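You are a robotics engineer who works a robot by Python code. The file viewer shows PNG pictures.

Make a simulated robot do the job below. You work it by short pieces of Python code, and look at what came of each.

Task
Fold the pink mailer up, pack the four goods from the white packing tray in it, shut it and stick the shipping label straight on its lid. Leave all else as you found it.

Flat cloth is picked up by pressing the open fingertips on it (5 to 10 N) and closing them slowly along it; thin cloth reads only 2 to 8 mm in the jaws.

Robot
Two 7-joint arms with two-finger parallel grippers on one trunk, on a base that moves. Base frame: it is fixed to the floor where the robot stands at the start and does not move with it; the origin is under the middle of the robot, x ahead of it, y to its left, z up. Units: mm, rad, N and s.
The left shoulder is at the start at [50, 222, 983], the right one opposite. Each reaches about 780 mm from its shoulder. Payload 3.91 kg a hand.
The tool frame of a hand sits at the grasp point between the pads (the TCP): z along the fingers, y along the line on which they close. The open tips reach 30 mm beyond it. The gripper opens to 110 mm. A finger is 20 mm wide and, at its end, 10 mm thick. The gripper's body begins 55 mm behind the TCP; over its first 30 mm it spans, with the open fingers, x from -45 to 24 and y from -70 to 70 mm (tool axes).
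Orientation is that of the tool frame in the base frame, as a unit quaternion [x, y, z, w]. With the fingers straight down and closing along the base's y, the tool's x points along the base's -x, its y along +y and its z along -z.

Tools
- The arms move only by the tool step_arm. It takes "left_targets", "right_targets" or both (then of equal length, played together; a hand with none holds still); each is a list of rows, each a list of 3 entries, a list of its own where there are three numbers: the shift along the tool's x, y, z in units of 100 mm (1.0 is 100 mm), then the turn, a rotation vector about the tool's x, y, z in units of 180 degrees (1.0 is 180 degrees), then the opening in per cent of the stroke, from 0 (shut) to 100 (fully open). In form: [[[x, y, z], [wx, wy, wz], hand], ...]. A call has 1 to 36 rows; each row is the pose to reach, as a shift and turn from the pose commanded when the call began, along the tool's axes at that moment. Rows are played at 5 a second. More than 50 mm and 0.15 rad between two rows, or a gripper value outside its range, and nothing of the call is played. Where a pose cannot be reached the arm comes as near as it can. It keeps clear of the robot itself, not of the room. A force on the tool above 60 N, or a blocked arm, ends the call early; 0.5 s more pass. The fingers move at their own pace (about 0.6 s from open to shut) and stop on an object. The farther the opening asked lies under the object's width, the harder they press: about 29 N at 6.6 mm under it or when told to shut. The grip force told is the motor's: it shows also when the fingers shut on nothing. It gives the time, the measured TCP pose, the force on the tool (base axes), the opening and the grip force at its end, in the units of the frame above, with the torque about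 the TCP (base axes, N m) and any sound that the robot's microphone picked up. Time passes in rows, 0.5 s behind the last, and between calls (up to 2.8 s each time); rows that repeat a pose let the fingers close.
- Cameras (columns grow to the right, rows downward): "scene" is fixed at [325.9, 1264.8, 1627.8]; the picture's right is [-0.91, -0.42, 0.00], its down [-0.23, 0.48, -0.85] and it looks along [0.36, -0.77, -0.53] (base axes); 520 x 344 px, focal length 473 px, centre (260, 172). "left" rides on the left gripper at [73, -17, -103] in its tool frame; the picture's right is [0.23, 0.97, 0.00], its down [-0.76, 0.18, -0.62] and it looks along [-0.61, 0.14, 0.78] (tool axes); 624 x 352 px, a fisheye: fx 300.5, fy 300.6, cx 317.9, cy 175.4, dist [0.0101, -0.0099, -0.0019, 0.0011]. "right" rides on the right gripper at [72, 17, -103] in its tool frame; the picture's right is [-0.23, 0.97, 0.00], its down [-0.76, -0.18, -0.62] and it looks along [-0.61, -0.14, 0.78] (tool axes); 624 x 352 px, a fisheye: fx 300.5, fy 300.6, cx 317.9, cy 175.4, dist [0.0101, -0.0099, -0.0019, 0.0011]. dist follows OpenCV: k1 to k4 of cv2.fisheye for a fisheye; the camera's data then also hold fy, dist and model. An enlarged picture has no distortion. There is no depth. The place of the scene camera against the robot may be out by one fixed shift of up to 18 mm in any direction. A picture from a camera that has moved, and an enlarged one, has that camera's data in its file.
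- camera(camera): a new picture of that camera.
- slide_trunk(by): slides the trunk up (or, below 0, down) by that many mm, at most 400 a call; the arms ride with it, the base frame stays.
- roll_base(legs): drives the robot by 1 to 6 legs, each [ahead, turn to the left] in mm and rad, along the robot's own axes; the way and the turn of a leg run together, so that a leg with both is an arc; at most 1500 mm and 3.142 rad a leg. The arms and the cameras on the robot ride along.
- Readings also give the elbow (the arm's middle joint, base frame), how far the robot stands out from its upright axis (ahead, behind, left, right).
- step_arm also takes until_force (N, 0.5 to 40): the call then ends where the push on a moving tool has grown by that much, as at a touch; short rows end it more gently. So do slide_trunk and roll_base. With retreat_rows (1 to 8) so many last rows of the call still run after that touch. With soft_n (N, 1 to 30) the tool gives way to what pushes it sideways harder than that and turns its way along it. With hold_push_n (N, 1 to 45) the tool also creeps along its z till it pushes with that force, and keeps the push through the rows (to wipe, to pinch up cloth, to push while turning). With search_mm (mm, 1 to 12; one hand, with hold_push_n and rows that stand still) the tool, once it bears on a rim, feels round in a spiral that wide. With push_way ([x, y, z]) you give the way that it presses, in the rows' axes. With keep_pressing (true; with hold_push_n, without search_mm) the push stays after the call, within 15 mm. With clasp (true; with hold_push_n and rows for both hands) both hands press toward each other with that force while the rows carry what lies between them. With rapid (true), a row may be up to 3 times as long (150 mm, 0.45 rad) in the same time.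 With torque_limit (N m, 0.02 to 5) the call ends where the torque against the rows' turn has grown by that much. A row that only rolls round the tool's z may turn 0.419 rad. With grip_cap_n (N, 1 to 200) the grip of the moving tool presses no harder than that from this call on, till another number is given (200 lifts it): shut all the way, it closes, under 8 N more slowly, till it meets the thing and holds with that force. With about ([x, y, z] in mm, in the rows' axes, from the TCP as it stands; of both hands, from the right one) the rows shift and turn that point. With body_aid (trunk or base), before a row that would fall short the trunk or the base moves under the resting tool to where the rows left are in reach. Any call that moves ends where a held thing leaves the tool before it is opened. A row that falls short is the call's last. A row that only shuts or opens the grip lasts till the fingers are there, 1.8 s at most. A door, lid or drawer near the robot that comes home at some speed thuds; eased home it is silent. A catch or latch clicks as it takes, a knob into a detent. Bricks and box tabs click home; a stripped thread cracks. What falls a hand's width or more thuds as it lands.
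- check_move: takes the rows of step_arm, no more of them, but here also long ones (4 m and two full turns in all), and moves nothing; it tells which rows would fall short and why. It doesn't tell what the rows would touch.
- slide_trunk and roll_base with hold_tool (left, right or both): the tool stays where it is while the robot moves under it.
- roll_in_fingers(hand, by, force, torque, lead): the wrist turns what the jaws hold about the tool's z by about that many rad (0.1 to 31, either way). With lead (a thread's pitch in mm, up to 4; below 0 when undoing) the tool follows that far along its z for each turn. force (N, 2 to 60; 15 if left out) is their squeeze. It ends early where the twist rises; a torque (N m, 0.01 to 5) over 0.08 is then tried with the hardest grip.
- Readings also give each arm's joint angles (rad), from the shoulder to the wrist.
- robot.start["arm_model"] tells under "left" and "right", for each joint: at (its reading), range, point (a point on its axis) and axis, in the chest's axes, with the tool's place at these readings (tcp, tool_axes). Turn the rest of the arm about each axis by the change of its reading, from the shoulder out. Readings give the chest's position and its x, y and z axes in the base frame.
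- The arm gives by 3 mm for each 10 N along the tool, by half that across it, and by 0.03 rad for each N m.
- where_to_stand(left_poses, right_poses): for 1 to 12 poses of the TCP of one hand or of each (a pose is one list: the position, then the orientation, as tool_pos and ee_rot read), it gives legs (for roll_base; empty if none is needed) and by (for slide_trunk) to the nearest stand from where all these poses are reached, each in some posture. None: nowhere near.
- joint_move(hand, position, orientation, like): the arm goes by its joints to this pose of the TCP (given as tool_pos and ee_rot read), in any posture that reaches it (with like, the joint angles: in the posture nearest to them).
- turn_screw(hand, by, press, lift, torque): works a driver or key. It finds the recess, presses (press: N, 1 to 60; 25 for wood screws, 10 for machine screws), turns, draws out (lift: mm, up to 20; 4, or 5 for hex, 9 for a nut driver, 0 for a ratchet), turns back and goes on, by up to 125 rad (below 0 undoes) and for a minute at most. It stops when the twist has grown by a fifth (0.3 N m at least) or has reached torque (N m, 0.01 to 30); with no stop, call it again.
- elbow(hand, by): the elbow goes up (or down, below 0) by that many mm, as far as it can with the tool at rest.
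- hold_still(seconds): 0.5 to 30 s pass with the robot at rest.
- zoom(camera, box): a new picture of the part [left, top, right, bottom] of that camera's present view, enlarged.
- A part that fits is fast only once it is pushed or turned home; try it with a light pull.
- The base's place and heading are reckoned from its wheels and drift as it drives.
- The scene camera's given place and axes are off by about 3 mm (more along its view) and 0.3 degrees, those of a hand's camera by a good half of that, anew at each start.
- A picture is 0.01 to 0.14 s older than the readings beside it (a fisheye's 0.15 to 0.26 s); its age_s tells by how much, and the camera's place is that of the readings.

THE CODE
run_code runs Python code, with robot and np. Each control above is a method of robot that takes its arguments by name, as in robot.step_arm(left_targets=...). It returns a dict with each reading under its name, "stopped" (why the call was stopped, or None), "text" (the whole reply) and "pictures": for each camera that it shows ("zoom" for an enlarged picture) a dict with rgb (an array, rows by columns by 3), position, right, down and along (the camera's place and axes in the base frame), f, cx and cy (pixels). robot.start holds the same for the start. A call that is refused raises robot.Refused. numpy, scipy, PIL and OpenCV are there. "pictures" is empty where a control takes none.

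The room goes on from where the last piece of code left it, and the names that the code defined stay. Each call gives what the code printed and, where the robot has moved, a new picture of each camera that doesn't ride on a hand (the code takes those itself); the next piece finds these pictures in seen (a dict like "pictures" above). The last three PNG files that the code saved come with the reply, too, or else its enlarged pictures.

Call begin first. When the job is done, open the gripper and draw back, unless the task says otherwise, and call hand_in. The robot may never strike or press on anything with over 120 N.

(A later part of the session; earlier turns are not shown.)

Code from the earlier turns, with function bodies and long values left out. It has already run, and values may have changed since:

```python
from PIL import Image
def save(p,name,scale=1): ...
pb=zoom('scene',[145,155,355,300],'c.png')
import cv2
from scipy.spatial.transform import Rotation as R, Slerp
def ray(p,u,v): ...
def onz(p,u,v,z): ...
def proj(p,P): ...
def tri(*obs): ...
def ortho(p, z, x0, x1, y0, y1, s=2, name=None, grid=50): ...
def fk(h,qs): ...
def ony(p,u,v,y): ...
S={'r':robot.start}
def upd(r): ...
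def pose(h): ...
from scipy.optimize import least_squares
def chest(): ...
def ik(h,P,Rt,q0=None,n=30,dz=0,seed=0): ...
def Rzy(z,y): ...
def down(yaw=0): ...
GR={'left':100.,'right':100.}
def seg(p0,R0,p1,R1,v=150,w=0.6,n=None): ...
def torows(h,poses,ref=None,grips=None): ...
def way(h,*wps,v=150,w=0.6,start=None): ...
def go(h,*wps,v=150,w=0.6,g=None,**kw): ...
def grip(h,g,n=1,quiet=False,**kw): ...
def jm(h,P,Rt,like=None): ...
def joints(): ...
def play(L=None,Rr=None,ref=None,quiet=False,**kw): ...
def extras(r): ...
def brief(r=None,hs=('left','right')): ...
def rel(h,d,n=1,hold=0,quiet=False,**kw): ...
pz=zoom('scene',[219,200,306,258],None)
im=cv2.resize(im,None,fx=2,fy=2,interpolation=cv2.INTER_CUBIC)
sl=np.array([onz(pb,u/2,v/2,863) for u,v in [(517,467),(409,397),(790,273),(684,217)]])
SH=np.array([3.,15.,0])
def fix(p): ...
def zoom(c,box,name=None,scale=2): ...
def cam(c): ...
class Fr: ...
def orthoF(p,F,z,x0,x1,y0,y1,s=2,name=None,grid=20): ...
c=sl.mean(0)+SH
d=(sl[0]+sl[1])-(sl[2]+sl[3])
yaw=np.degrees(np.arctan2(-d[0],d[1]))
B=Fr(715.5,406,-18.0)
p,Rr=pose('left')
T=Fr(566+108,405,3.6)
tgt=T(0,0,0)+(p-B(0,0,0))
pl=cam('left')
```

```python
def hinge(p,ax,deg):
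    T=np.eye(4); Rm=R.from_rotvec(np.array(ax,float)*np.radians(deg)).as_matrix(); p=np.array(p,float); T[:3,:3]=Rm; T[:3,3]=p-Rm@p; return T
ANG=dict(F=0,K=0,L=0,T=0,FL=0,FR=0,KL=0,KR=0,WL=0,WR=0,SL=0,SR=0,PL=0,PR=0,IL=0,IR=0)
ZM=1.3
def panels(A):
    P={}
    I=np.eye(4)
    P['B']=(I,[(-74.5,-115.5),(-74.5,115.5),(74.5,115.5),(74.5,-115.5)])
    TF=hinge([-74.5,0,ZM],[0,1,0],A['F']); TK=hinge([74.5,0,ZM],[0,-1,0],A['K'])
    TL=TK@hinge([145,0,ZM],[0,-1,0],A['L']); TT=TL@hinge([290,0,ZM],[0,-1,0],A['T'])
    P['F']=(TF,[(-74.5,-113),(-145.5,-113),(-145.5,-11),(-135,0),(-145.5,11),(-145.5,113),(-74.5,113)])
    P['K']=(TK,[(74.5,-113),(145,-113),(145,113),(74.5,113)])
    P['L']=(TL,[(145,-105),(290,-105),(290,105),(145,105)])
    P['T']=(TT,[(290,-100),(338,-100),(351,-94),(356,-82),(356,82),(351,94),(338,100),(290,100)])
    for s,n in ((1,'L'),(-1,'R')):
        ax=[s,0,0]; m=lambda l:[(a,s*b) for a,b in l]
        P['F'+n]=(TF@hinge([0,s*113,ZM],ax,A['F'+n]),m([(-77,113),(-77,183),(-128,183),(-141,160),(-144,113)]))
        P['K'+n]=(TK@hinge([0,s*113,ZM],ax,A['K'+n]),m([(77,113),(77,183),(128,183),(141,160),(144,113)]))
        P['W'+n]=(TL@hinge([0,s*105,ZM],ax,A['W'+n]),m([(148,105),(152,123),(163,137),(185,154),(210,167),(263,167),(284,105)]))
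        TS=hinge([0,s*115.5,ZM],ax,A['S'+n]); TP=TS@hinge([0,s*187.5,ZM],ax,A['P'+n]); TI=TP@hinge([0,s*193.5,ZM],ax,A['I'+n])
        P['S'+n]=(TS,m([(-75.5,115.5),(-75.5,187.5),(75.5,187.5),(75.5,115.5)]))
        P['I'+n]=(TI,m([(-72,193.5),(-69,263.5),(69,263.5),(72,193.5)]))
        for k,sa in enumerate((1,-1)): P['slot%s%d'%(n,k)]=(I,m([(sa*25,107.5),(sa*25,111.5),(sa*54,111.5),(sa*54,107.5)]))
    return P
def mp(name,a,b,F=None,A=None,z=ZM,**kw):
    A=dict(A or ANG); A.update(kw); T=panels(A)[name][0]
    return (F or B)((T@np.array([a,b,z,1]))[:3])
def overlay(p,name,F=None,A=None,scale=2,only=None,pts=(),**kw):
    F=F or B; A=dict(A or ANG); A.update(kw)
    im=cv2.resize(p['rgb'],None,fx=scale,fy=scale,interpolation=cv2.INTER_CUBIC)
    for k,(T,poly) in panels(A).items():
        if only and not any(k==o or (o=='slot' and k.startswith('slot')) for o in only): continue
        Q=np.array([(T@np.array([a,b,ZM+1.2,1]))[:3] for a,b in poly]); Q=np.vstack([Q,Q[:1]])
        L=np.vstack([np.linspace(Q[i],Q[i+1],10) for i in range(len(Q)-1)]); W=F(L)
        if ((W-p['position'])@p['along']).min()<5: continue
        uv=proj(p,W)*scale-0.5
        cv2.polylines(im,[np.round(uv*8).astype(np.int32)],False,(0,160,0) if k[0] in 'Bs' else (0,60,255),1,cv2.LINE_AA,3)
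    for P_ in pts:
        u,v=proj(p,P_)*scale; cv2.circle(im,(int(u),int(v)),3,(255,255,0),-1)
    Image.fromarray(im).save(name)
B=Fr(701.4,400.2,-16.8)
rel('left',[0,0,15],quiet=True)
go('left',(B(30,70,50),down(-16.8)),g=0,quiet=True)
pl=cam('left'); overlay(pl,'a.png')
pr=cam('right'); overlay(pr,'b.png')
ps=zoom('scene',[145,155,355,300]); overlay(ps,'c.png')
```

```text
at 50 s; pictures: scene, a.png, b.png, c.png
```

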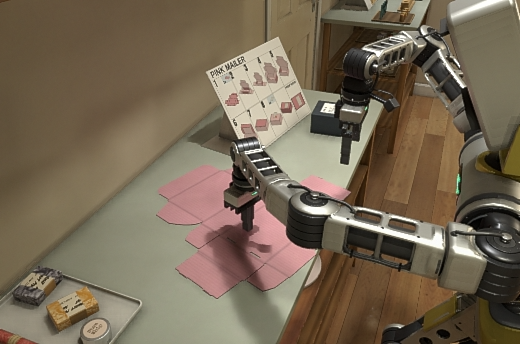

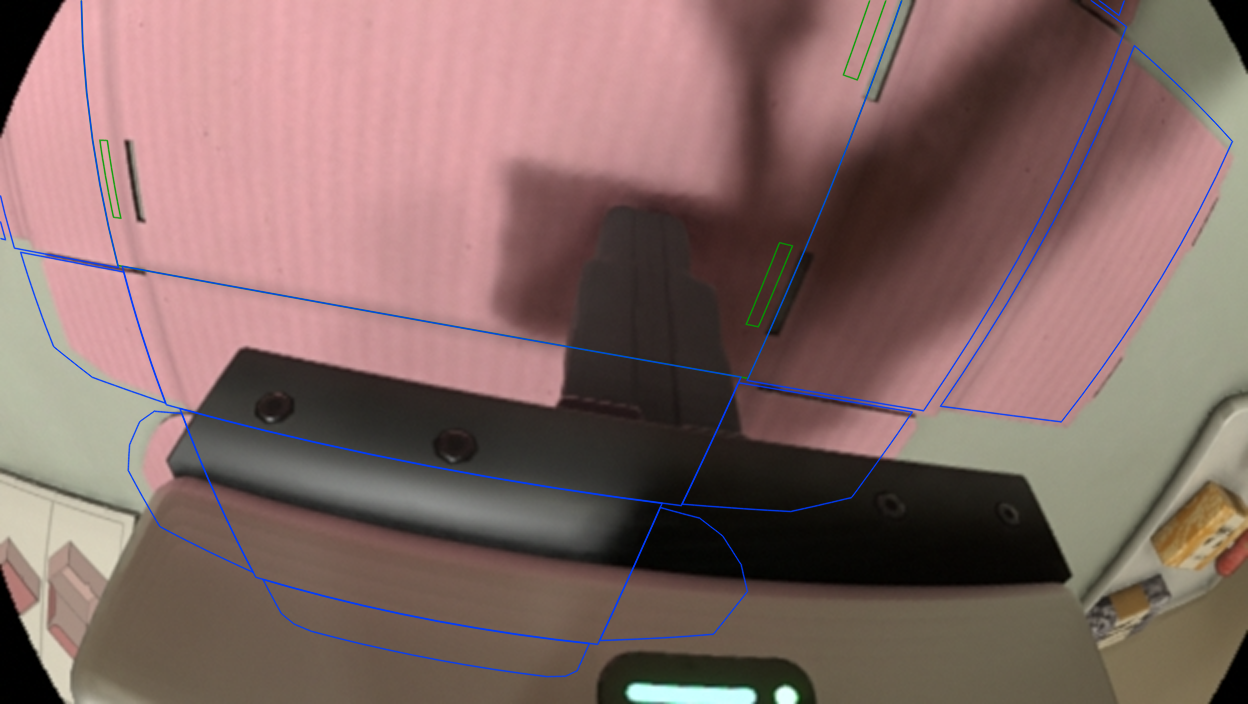

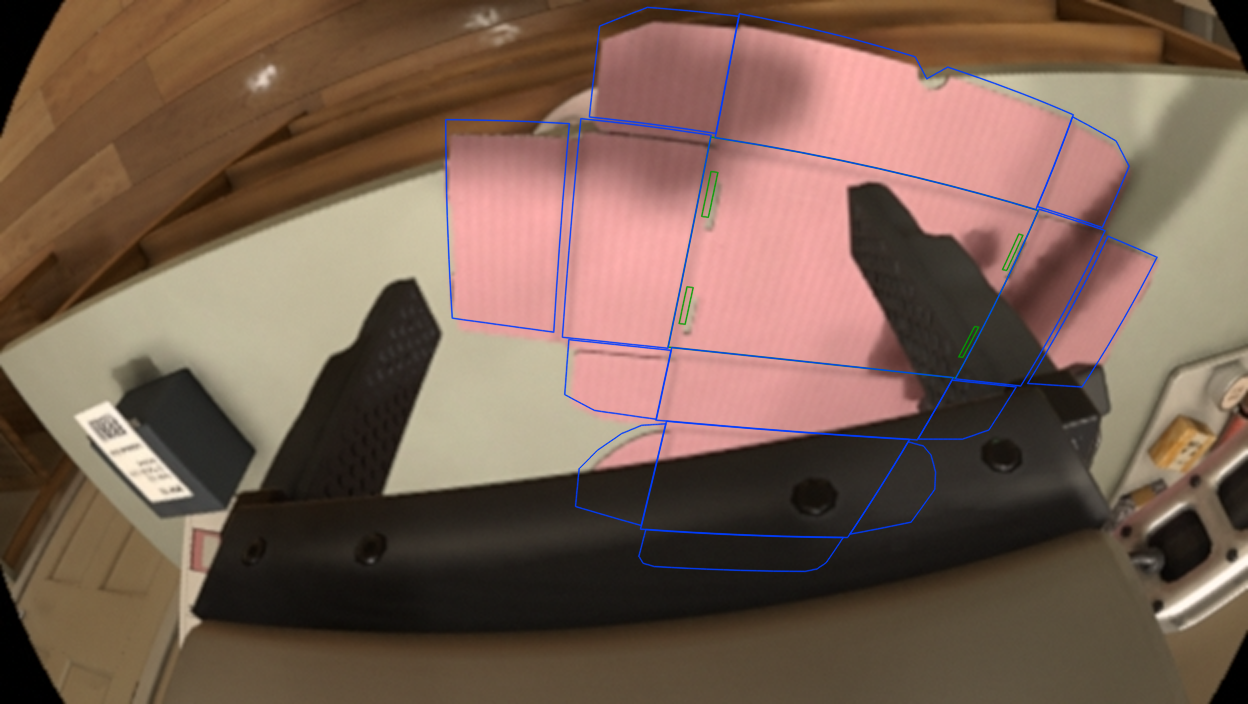

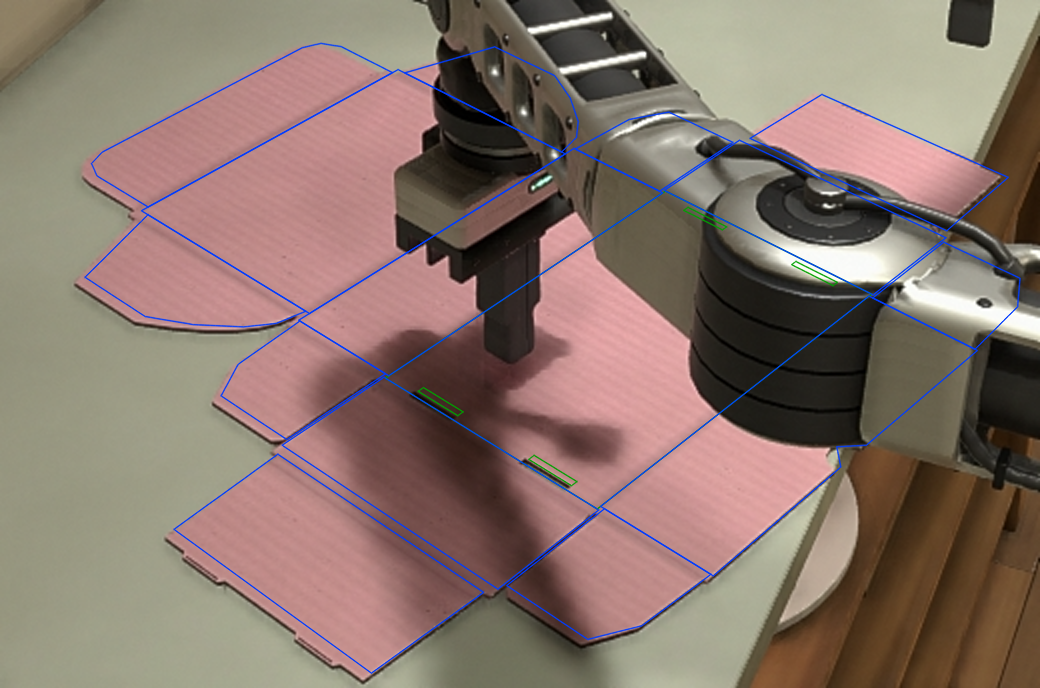

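```python
B=Fr(704,408,-16.8)
go('right',[540,130,1080],quiet=True)
ims=[];pcs=[]
for b in (110,-110):
    go('left',(B(-10,b,70),down(-16.8)),g=100,quiet=True); go('left',(B(-10,b,70),down(-16.8)),quiet=True)
    p=cam('left'); pcs.append(p)
    ims.append(orthoF(p,B,2.5,-100,80,b-90,b+90,s=3.5,grid=10))
Image.fromarray(np.hstack(ims)).save('a.png')
```

```text
at 55 s; pictures: scene, a.png
```

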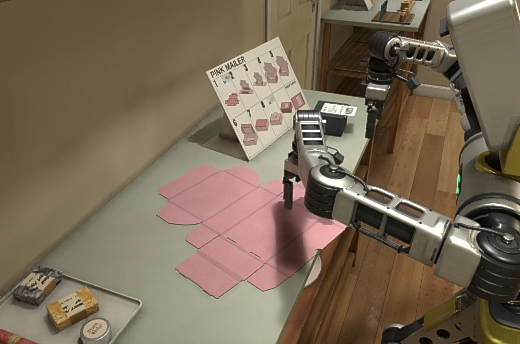

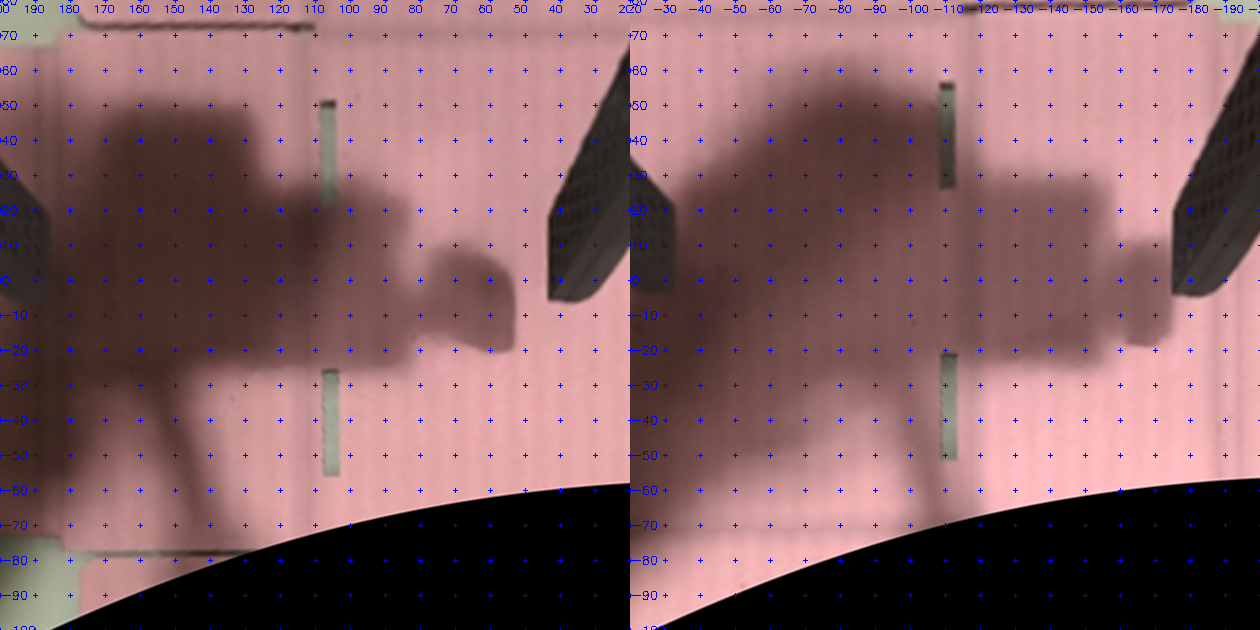

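```python
c=B(0.3,-2.5,0); B=Fr(c[0],c[1],-15.7); print(B)
def panels(A):
    P={}
    I=np.eye(4); hb=73.; wb=113.7; H=70.
    P['B']=(I,[(-hb,-wb),(-hb,wb),(hb,wb),(hb,-wb)])
    TF=hinge([-hb,0,ZM],[0,1,0],A['F']); TK=hinge([hb,0,ZM],[0,-1,0],A['K'])
    TL=TK@hinge([143,0,ZM],[0,-1,0],A['L']); TT=TL@hinge([285.5,0,ZM],[0,-1,0],A['T'])
    P['F']=(TF,[(-hb,-111),(-143.5,-111),(-143.5,-11),(-133,0),(-143.5,11),(-143.5,111),(-hb,111)])
    P['K']=(TK,[(hb,-111),(143,-111),(143,111),(hb,111)])
    P['L']=(TL,[(143,-103),(285.5,-103),(285.5,103),(143,103)])
    P['T']=(TT,[(285.5,-99),(332,-99),(345,-93),(350.5,-81),(350.5,81),(345,93),(332,99),(285.5,99)])
    for s,n in ((1,'L'),(-1,'R')):
        ax=[s,0,0]; m=lambda l:[(a,s*b) for a,b in l]
        P['F'+n]=(TF@hinge([0,s*111,ZM],ax,A['F'+n]),m([(-76,111),(-76,180.5),(-126,180.5),(-139,157),(-142,111)]))
        P['K'+n]=(TK@hinge([0,s*111,ZM],ax,A['K'+n]),m([(76,111),(76,180.5),(126,180.5),(139,157),(142,111)]))
        P['W'+n]=(TL@hinge([0,s*103,ZM],ax,A['W'+n]),m([(146,103),(150,121),(160,135),(182,151),(206,164.5),(258,164.5),(279,103)]))
        TS=hinge([0,s*wb,ZM],ax,A['S'+n]); TP=TS@hinge([0,s*184.5,ZM],ax,A['P'+n]); TI=TP@hinge([0,s*190,ZM],ax,A['I'+n])
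        P['S'+n]=(TS,m([(-74.5,wb),(-74.5,184.5),(74.5,184.5),(74.5,wb)]))
        P['I'+n]=(TI,m([(-71,190),(-68,260),(68,260),(71,190)]))
        for k,sa in enumerate((1,-1)): P['slot%s%d'%(n,k)]=(I,m([(sa*23.5,106),(sa*23.5,110.5),(sa*53.5,110.5),(sa*53.5,106)]))
    return P
p0=dict(ps); p0['position']=ps['position']-SH
picks=[((-38.5,108.2),(547,473)),((38.5,108.2),(436,406)),((68,260),(165,539)),((-68,260),(365,680)),((258,164.5),(77,285)),((68,-260),(821,96)),((-126,180.5),(588,645))]
def f(x):
    p=dict(p0); p['position']=p0['position']+x
    return np.concatenate([proj(p,B(a,b,2.5))-np.array(uv)/2 for (a,b),uv in picks])
s=least_squares(f,SH); print(s.x,s.fun); SH=s.x
ps=zoom('scene',[145,155,355,300]); overlay(ps,'c.png')
def tilt(yaw,pitch,roll=0):
    # fingers down, yawed, then tips leaned by pitch toward the yaw direction, roll about tool z
    return R.from_euler('z',yaw,degrees=True)*R.from_euler('y',-pitch,degrees=True)*R.from_quat([0,1,0,0])*R.from_euler('z',roll,degrees=True)
def tcp(tip,Rt,off=(0,0,30)): return np.array(tip,float)-Rt.apply(off)
def chk(h,poses):
    try: r=robot.check_move(**{h+'_targets':torows(h,poses)}); print(r['text'])
    except robot.Refused as e: print('refused',e)
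Rt=tilt(B.yaw,45); print(Rt.as_matrix().round(2).tolist())
chk('right',[(tcp(B(-170,-85,40),Rt),Rt),(tcp(B(-170,-85,-25),Rt),Rt),(tcp(B(-125,-85,-25),Rt),Rt),(tcp(B(-110,-85,40),Rt),Rt),(tcp(B(-40,-85,40),Rt),Rt)])
```

```text
Fr(703.6,405.5,-15.70)
[ 11.4  -2.  -17.6] [ 1.   0.4 -0.5  0.1  1.   0.1  3.1  1.3 -2.2 -0.  -4.9 -2.4  0.8 -0.2]
[[-0.68, 0.27, 0.68], [0.19, 0.96, -0.19], [-0.71, -0.0, -0.71]]
right hand would fall short: row 1, 2 (row 1: joint 4 at its end (1 is at the shoulder); short by 145.0 mm and 0.419 rad; another posture of the arm reaches the last pose; with body_aid the robot looks for a place from which the rows are in reach)
at 55 s; pictures: scene, c.png
```

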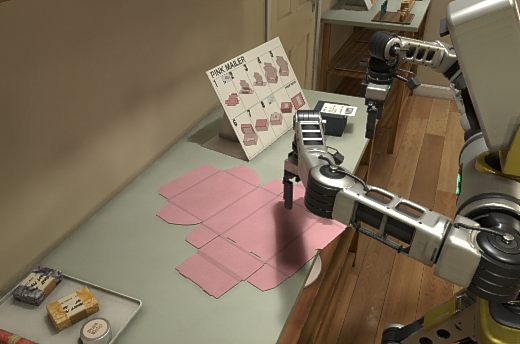

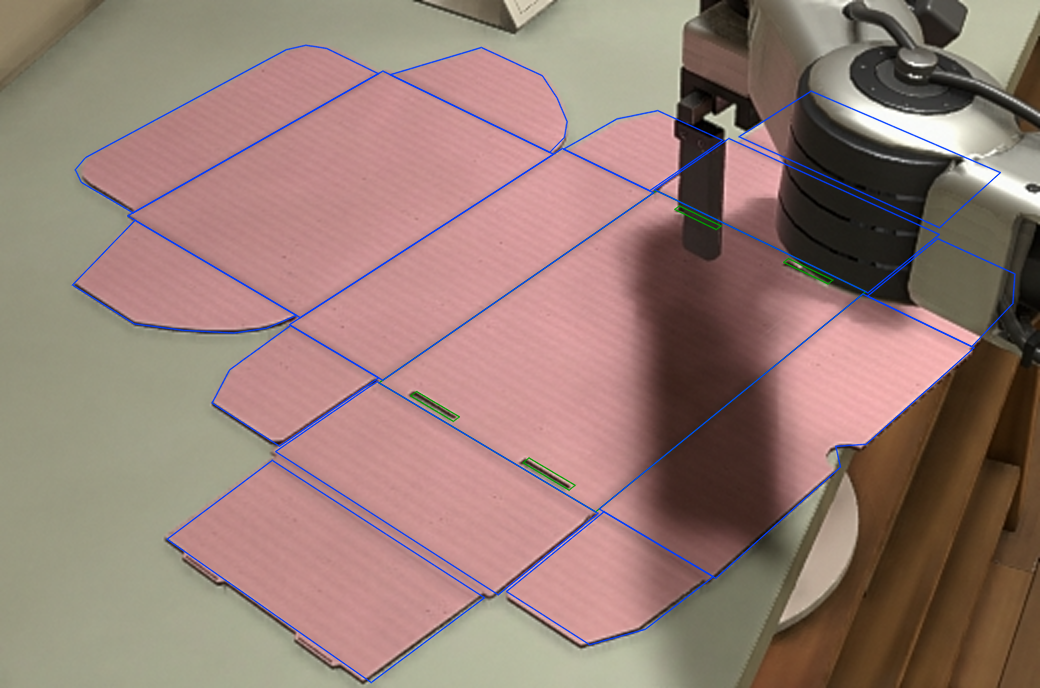

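```python
def press(h,n=10,**kw):
    r=upd(robot.step_arm(**{h+'_targets':[[[0,0,0],[0,0,0],GR[h]]]*6},hold_push_n=n,keep_pressing=True,**kw)); extras(r); brief(r,(h,)); return r
go('left',(B(35,75,60),down(B.yaw+90)),g=0,quiet=True)
go('left',(B(35,75,38),down(B.yaw+90)),quiet=True)
go('left',B(35,75,25),v=10,until_force=3,quiet=True)
press('left',12)
go('right',([540,270,960],down(3.6)),g=0)
joints()
for yw,pt in ((B.yaw,40),(10,40),(30,40)):
    Rt=tilt(yw,pt)
    chk('right',[(tcp(B(-175,-85,40),Rt),Rt),(tcp(B(-175,-85,-25),Rt),Rt),(tcp(B(-130,-85,-25),Rt),Rt),(tcp(B(-110,-85,40),Rt),Rt),(tcp(B(-40,-85,40),Rt),Rt)])
```

```text
>> ["stopped in row 5 (left hand): the force on the tool changed by as much as was asked; the commanded pose now lies on the row's line, as far along as the tool got"]
t=62
 l p=[758.6 468.6 892.9] z=[0.0, 0.0, -1.0] y=[-0.96, 0.27, -0.0] F=[-0.9  0.8 10.4] T=[0.0, 0.05, 0.01] w=0.1 g=22
t=64
 l p=[758.6 468.6 892.9] z=[0.0, 0.0, -1.0] y=[-0.96, 0.27, -0.0] F=[-1.6  1.9  9.6] T=[0.0, 0.02, 0.0] w=0.1 g=22
 r p=[538.8 271.2 962.4] z=[0.0, 0.0, -1.0] y=[-0.06, 1.0, 0.0] F=[-0.3 -0.6  0.1] T=[0.01, 0.0, 0.02] w=0.2 g=23
left [1.573, 0.087, -1.695, 0.878, -1.492, 1.478, -1.126] [531.2, 644.0, 1108.8]
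right [1.983, 0.777, -1.861, 2.213, -1.33, 1.407, -1.766] [485.3, -6.5, 1193.1]
every row is in reach
right hand would fall short: row 1, 2 (row 1: joint 4 at its end (1 is at the shoulder); short by 29.0 mm and 0.192 rad; another posture of the arm reaches the last pose; with body_aid the robot looks for a place from which the rows are in reach)
right hand would fall short: row 1, 2 (row 1: joint 4 at its end (1 is at the shoulder); short by 43.0 mm and 0.349 rad; another posture of the arm reaches the last pose; with body_aid the robot looks for a place from which the rows are in reach)
at 64 s; pictures: scene
```

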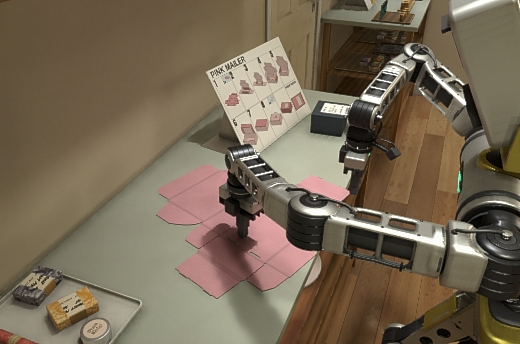

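```python
def hold(t=1.0,hs=('left','right')):
    r=upd(robot.hold_still(seconds=t)); extras(r)
    if hs: brief(r,hs)
    return r
Rt=tilt(B.yaw,40); bb=-85
def Fpose(th,bb=-85,Rt=Rt):
    t=np.radians(th)
    if th<=50: return (tcp(B(-73-70.5*np.cos(t),bb,1.3+70.5*np.sin(t)),Rt,(-10,0,18)),Rt)
    return (tcp(B(-73-58.5*np.cos(t),bb,1.3+58.5*np.sin(t)),Rt,(-10,0,30)),Rt)
p0=Fpose(0)[0]
go('right',(p0+B.d(-30,0,50),Rt),quiet=True); go('right',(p0+B.d(-25,0,-12),Rt),quiet=True); go('right',(p0+B.d(0,0,-12),Rt),v=50)
hold(1,('right',))
for a0,a1 in ((0,20),(25,50),(55,90)):
    play(Rr=[Fpose(t) for t in range(a0,a1+1,5)],quiet=True); hold(1,('right',))
ps=zoom('scene',[235,165,375,258]); overlay(ps,'a.png',F=B,**{'only':['B','F','FL','FR']},A=dict(ANG,F=90))
save(cam('left'),'b.png',2)
```

```text
t=68
 l p=[758.6 468.6 892.9] z=[0.0, 0.0, -1.0] y=[-0.96, 0.27, -0.0] F=[-1.2  1.3 12.2] T=[0.05, 0.05, 0.03] w=0.1 g=22
 r p=[525.4 369.  856.5] z=[0.62, -0.17, -0.77] y=[0.27, 0.96, 0.0] F=[ 0.9  0.4 -0.8] T=[-0.01, -0.01, -0.01] w=0.2 g=22
t=69
 r p=[525.  369.1 856.5] z=[0.62, -0.17, -0.77] y=[0.27, 0.96, 0.0] F=[-0.3  0.3 -0.4] T=[-0.01, -0.01, -0.03] w=0.2 g=22
t=72
 r p=[526.7 364.1 895.1] z=[0.61, -0.18, -0.77] y=[0.28, 0.96, -0.01] F=[-4.  -1.4 -2.3] T=[0.0, 0.09, -0.06] w=0.2 g=22
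t=74
 r p=[548.1 360.5 923.3] z=[0.62, -0.17, -0.76] y=[0.27, 0.96, 0.0] F=[-3.5 -0.8 -3.7] T=[-0.02, 0.06, -0.04] w=0.2 g=22
t=77
 r p=[582.8 350.3 937. ] z=[0.62, -0.17, -0.77] y=[0.27, 0.96, 0.0] F=[-3.3  0.1 -1.9] T=[-0.02, 0.12, 0.01] w=0.2 g=23
at 77 s; pictures: scene, a.png, b.png
```

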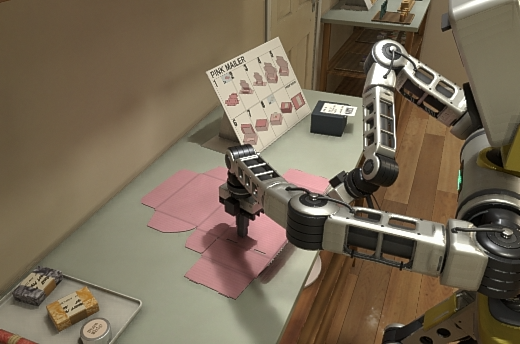

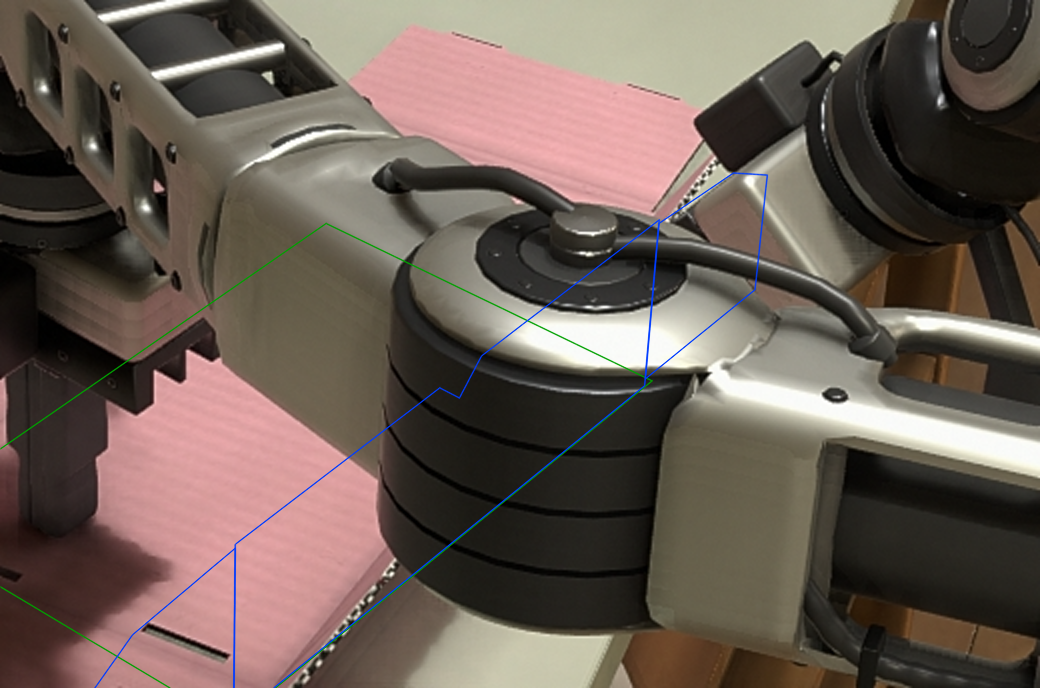

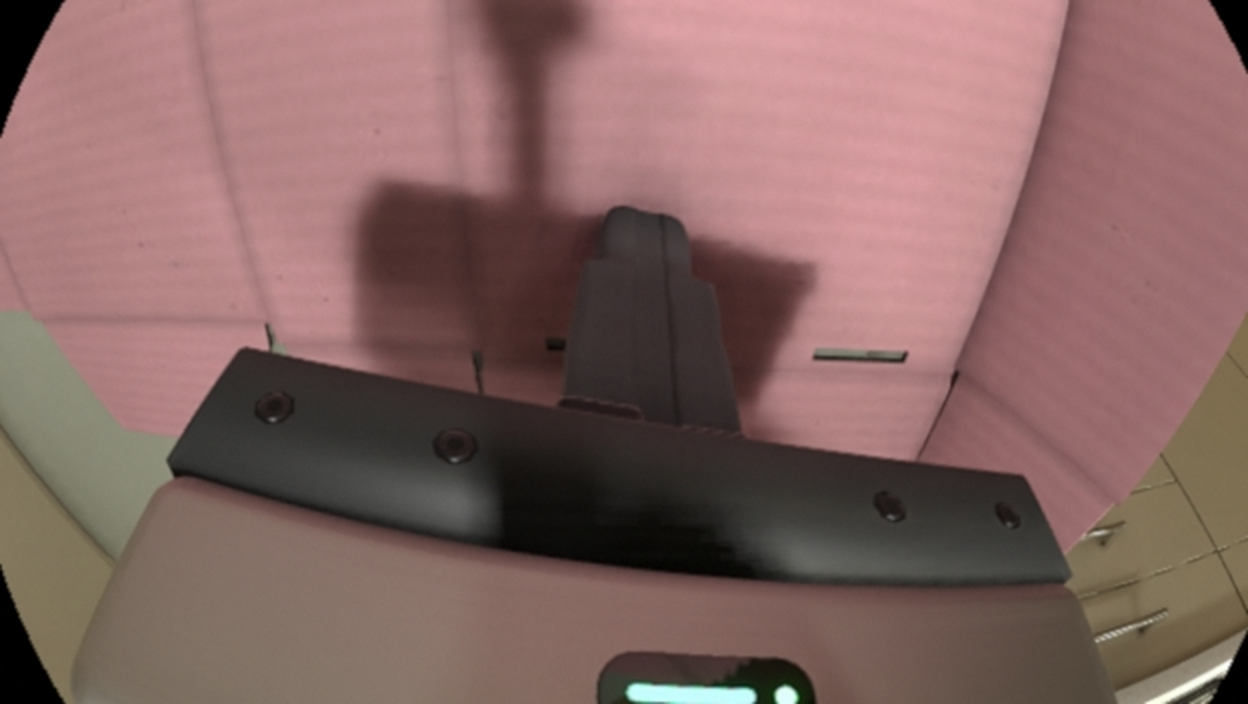

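```python
pl0=cam('left')
p,Rr=pose('right')
go('right',p+B.d(-50,0,10),v=60,quiet=True)
go('right',([540,330,1000],down(3.6)),g=100,quiet=True)
pl=cam('left'); pr=cam('right')
save(pr,'a.png',2); save(pl,'b.png',2)
orthoF(pl,B,2.5,-140,120,-40,200,s=3.5,name='c.png',grid=10); brief()
```

```text
t=80
 l p=[759.6 468.5 892.3] z=[0.01, -0.0, -1.0] y=[-0.96, 0.27, -0.01] F=[ 2.2 -2.2 12.8] T=[-0.04, -0.09, -0.04] w=0.1 g=22
 r p=[539.2 330.8 998.4] z=[-0.01, 0.01, -1.0] y=[-0.06, 1.0, 0.01] F=[-0.1 -0.6 -0.1] T=[0.0, 0.05, 0.02] w=109.9 g=0
at 80 s; pictures: scene, a.png, b.png, c.png
```

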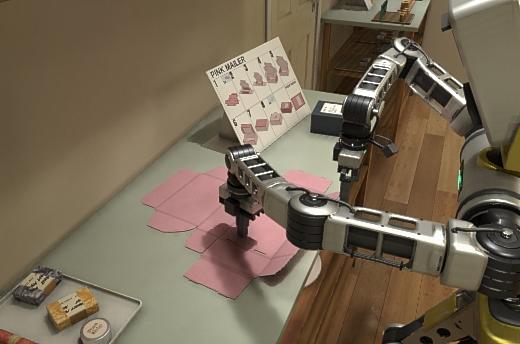

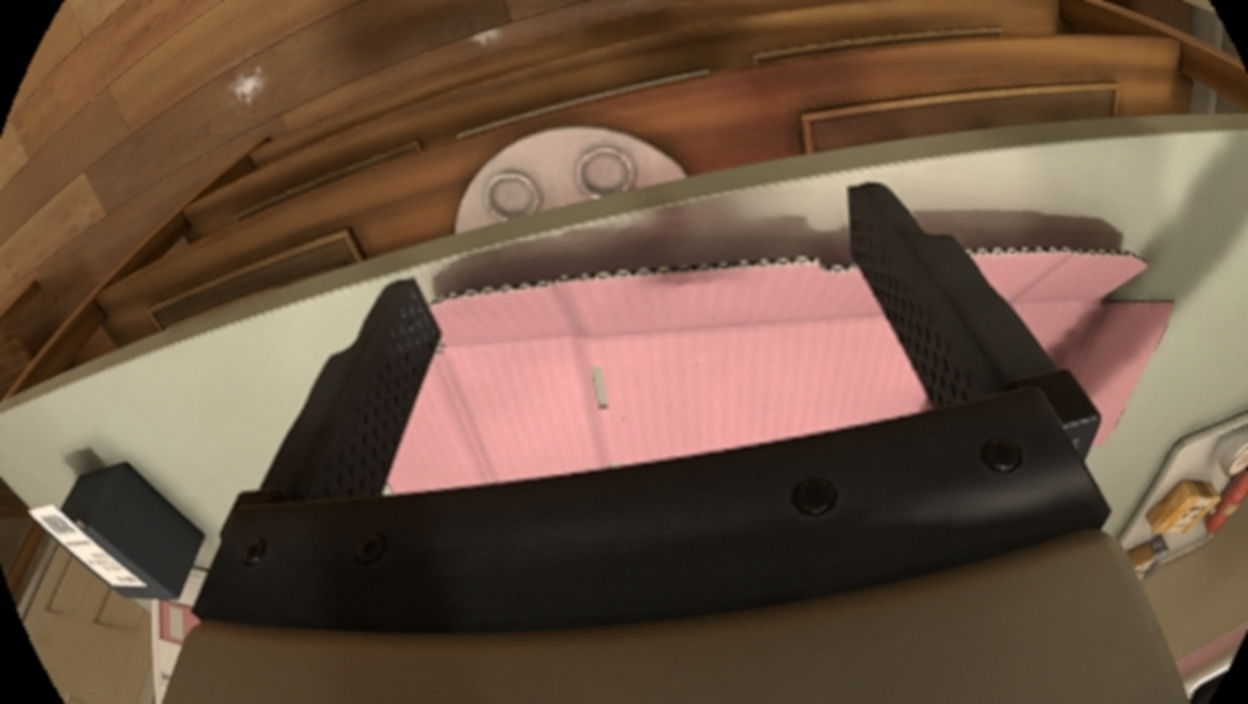

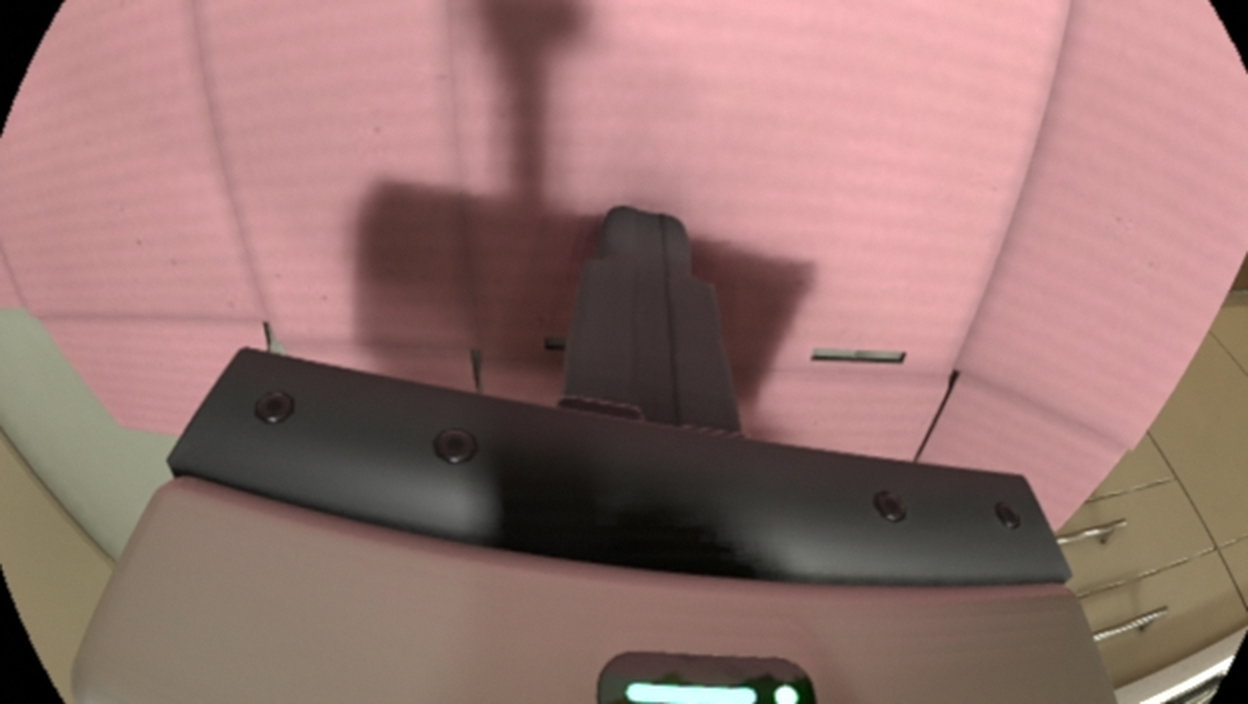

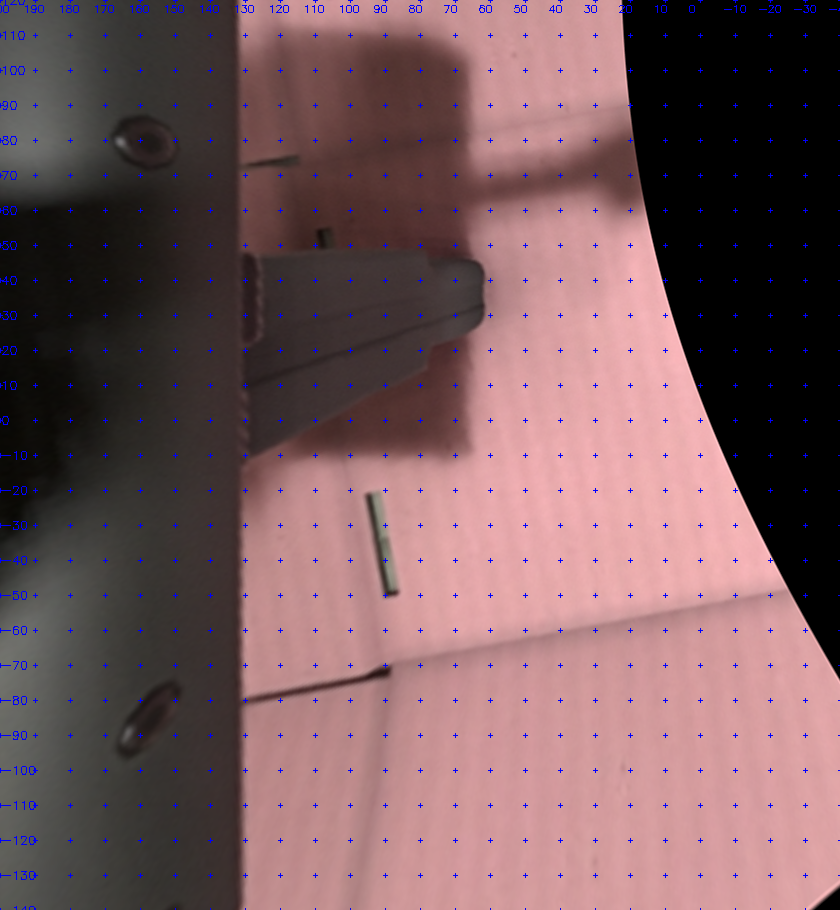

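```python
def fit(picks,free=(),pose_=True,F0=None,A0=None,apply=True,scale=2):
    global B
    F0=F0 or B; A0=dict(A0 or ANG)
    def un(x):
        F=Fr(*x[:3]) if pose_ else F0; A=dict(A0)
        for k,v in zip(free,x[3:]):
            for kk in k.split('+'): A[kk]=v
        return F,A
    def f(x):
        F,A=un(x); Pn=panels(A); e=[]
        for p,uv,n,a,b in picks:
            W=F((Pn[n][0]@np.array([a,b,ZM+(1.2 if n=='B' else 0),1]))[:3]); o,d=ray(p,uv[0]/scale,uv[1]/scale)
            e.append(np.cross(W-o,d))
        e.append((x-x0)*1e-3)
        return np.concatenate(e)
    x0=np.r_[F0.o[:2],F0.yaw,[A0[k.split('+')[0]] for k in free]]
    s=least_squares(f,x0); F,A=un(s.x)
    print(F,{k:round(A[k.split('+')[0]],1) for k in free},'res',np.linalg.norm(s.fun[:3*len(picks)].reshape(-1,3),axis=1).round(1))
    if apply: B=F; ANG.update(A)
    return F,A
ANG['F']=40
fit([(pl,(812,356),'B',-23.5,108.2),(pl,(905,357),'B',-53.5,108.2),(pl,(955,372),'B',-75,111),(pl,(476,350),'B',75,111),(pl,(266,322),'B',144.5,103),(pl,(1133,450),'F',-143.5,111),
     (pr,(596,368),'B',-53.5,-108.2),(pr,(603,407),'B',-23.5,-108.2),(pr,(552,283),'F',-143.5,-111),(pr,(1077,252),'F',-143.5,111)],['F'])
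fit([(pl0,(1117,504),'F',-143.5,111)],['F'],pose_=False,apply=False)
overlay(pr,'a.png')
ps=zoom('scene',[125,150,355,302]); overlay(ps,'b.png')
```

```text
Fr(720.9,393.5,-5.44) {'F': np.float64(34.9)} res [1.7 2.1 2.  0.9 0.4 2.2 0.8 1.5 4.1 8.3]
Fr(720.9,393.5,-5.44) {'F': np.float64(57.2)} res [3.3]
at 80 s; pictures: a.png, b.png
```

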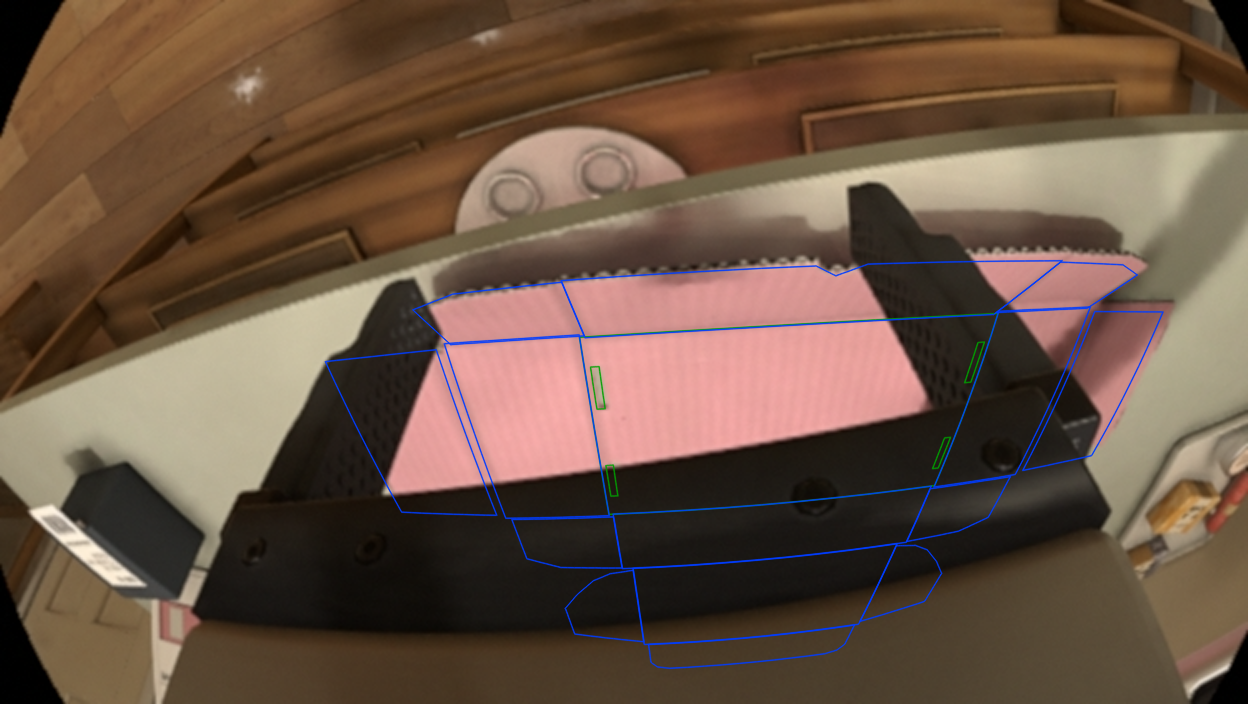

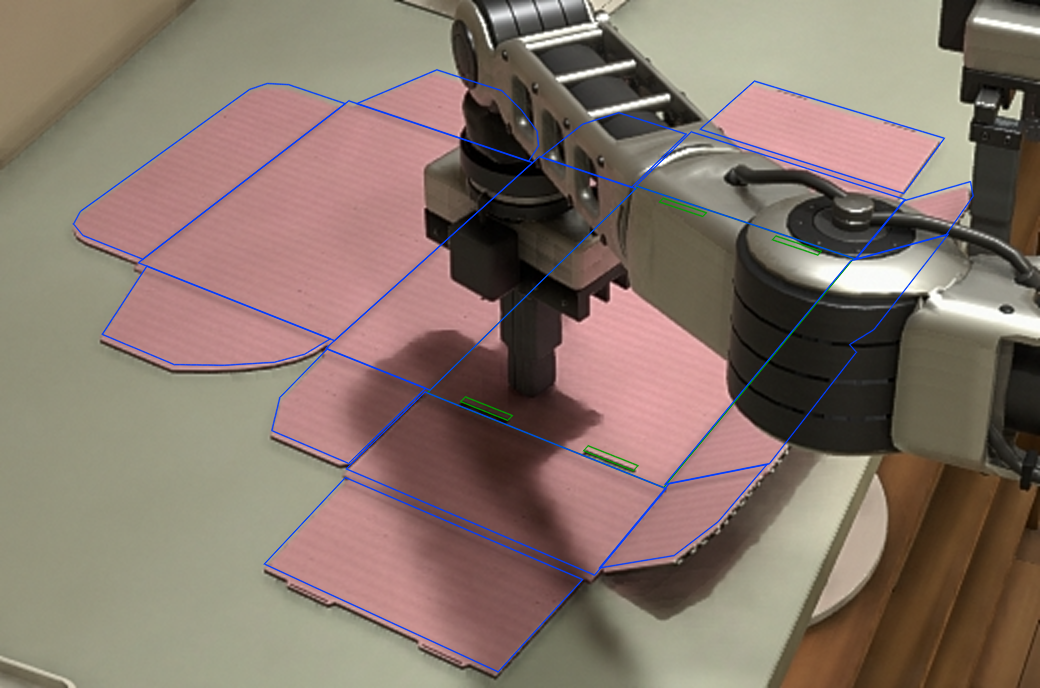

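```python
def cam(c,settle=True):
    if settle and S.get('settled')!=S['r']['time_s']:
        hold(0.5,None); S['settled']=S['r']['time_s']
    p=robot.camera(camera=c)['pictures'][c]
    return fix(p) if c=='scene' else p
def holddown(h,a,b,yaw,g,n=18,zsafe=110,Rt=None):
    Rt=Rt or down(B.yaw+yaw)
    p,Rr=pose(h); tipz=B.inv(p)[2]
    if tipz<zsafe: go(h,p+[0,0,zsafe-tipz],quiet=True)
    p,Rr=pose(h)
    P=tcp(B(a,b,2.5),Rt)
    top=P.copy(); top[2]=max(p[2],B.o[2]+zsafe) 
    turn(h,top,Rt,g)
    go(h,P+[0,0,9],quiet=True)
    go(h,P+[0,0,-6],v=12,until_force=3,quiet=True)
    return press(h,n)
def turn(h,P,Rt,g=None,v=150,w=0.7):
    # go to a pose, taking the yaw the way that joint 7 allows
    p,Rr=pose(h); rv=(Rt*Rr.inv()).as_rotvec()
    if g is not None: GR[h]=g
    if abs(rv[2])>1.2:
        j7=S['r'][h+'_joint angles'][6]; sg=1 if h=='left' else -1
        if abs(j7+sg*rv[2])>2.9:
            alt=rv[2]-np.sign(rv[2])*2*np.pi
            mid=R.from_euler('z',alt/2)*Rr
            return go(h,((p+np.array(P))/2,mid),(P,Rt),v=v,w=w,quiet=True)
    return go(h,(P,Rt),v=v,w=w,quiet=True)
B=Fr(719.5,395.5,-5.3)
holddown('left',20,15,178,100,n=20,zsafe=75); joints()
Rt=tilt(B.yaw,40); bb=-30
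def Fp(th,r=55,bb=bb,Rt=Rt):
    t=np.radians(th); return (tcp(B(-73-r*np.cos(t),bb,1.3+r*np.sin(t)),Rt,(-10,0,30)),Rt)
GR['right']=0
go('right',(Fp(20)[0]+B.d(-40,0,30),Rt),quiet=True); go('right',Fp(20)[0]+B.d(-30,0,5),quiet=True)
for a0,a1 in ((25,60),(65,90),(94,112)):
    play(Rr=way('right',Fp(a0),v=60)+[Fp(t) for t in np.linspace(a0,a1,8)],quiet=True); hold(1)
pl0=cam('left')
play(Rr=[Fp(t) for t in np.linspace(108,65,8)],quiet=True)
pl=cam('left')
overlay(pl0,'a.png',A=dict(ANG,F=112)); overlay(pl,'b.png',A=dict(ANG,F=90))
```

```text
>> ["stopped in row 7 (left hand): the force on the tool changed by as much as was asked; the commanded pose now lies on the row's line, as far along as the tool got"]
t=88
 l p=[738.6 409.  892.5] z=[0.01, 0.0, -1.0] y=[-0.13, -0.99, -0.0] F=[-2.   1.7 20.5] T=[0.07, 0.17, -0.01] w=110.0 g=0
left [1.58, -0.031, -1.723, 0.867, -1.47, 1.456, 0.698] [531.9, 604.9, 1113.2]
right [2.007, 0.574, -1.765, 2.091, -1.22, 1.435, -1.681] [506.4, 43.8, 1219.3]
t=94
 l p=[738.6 409.  892.5] z=[0.01, 0.0, -1.0] y=[-0.13, -0.99, -0.0] F=[-1.4  1.7 19.4] T=[0.08, 0.17, -0.03] w=110.0 g=0
 r p=[589.6 376.2 925.8] z=[0.64, -0.06, -0.77] y=[0.1, 1.0, -0.0] F=[-3.6  0.7 -1.5] T=[0.0, 0.08, 0.03] w=0.0 g=22
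t=98
 l p=[738.6 409.  892.5] z=[0.01, 0.0, -1.0] y=[-0.13, -0.99, -0.0] F=[-2.1  1.9 18.1] T=[0.05, 0.16, -0.01] w=110.0 g=0
 r p=[617.3 374.  935.2] z=[0.64, -0.05, -0.76] y=[0.09, 1.0, 0.0] F=[-3.1  1.  -0.8] T=[0.01, 0.06, 0.01] w=0.0 g=23
t=101
 l p=[738.7 409.  892.5] z=[0.01, 0.0, -1.0] y=[-0.13, -0.99, -0.0] F=[-0.7  1.7 18.1] T=[0.07, 0.13, -0.02] w=110.0 g=0
 r p=[637.4 373.8 929.3] z=[0.64, -0.07, -0.76] y=[0.1, 1.0, -0.0] F=[-3.6  1.8  3.4] T=[-0.03, 0.01, 0.02] w=0.0 g=23
at 104 s; pictures: scene, a.png, b.png
```

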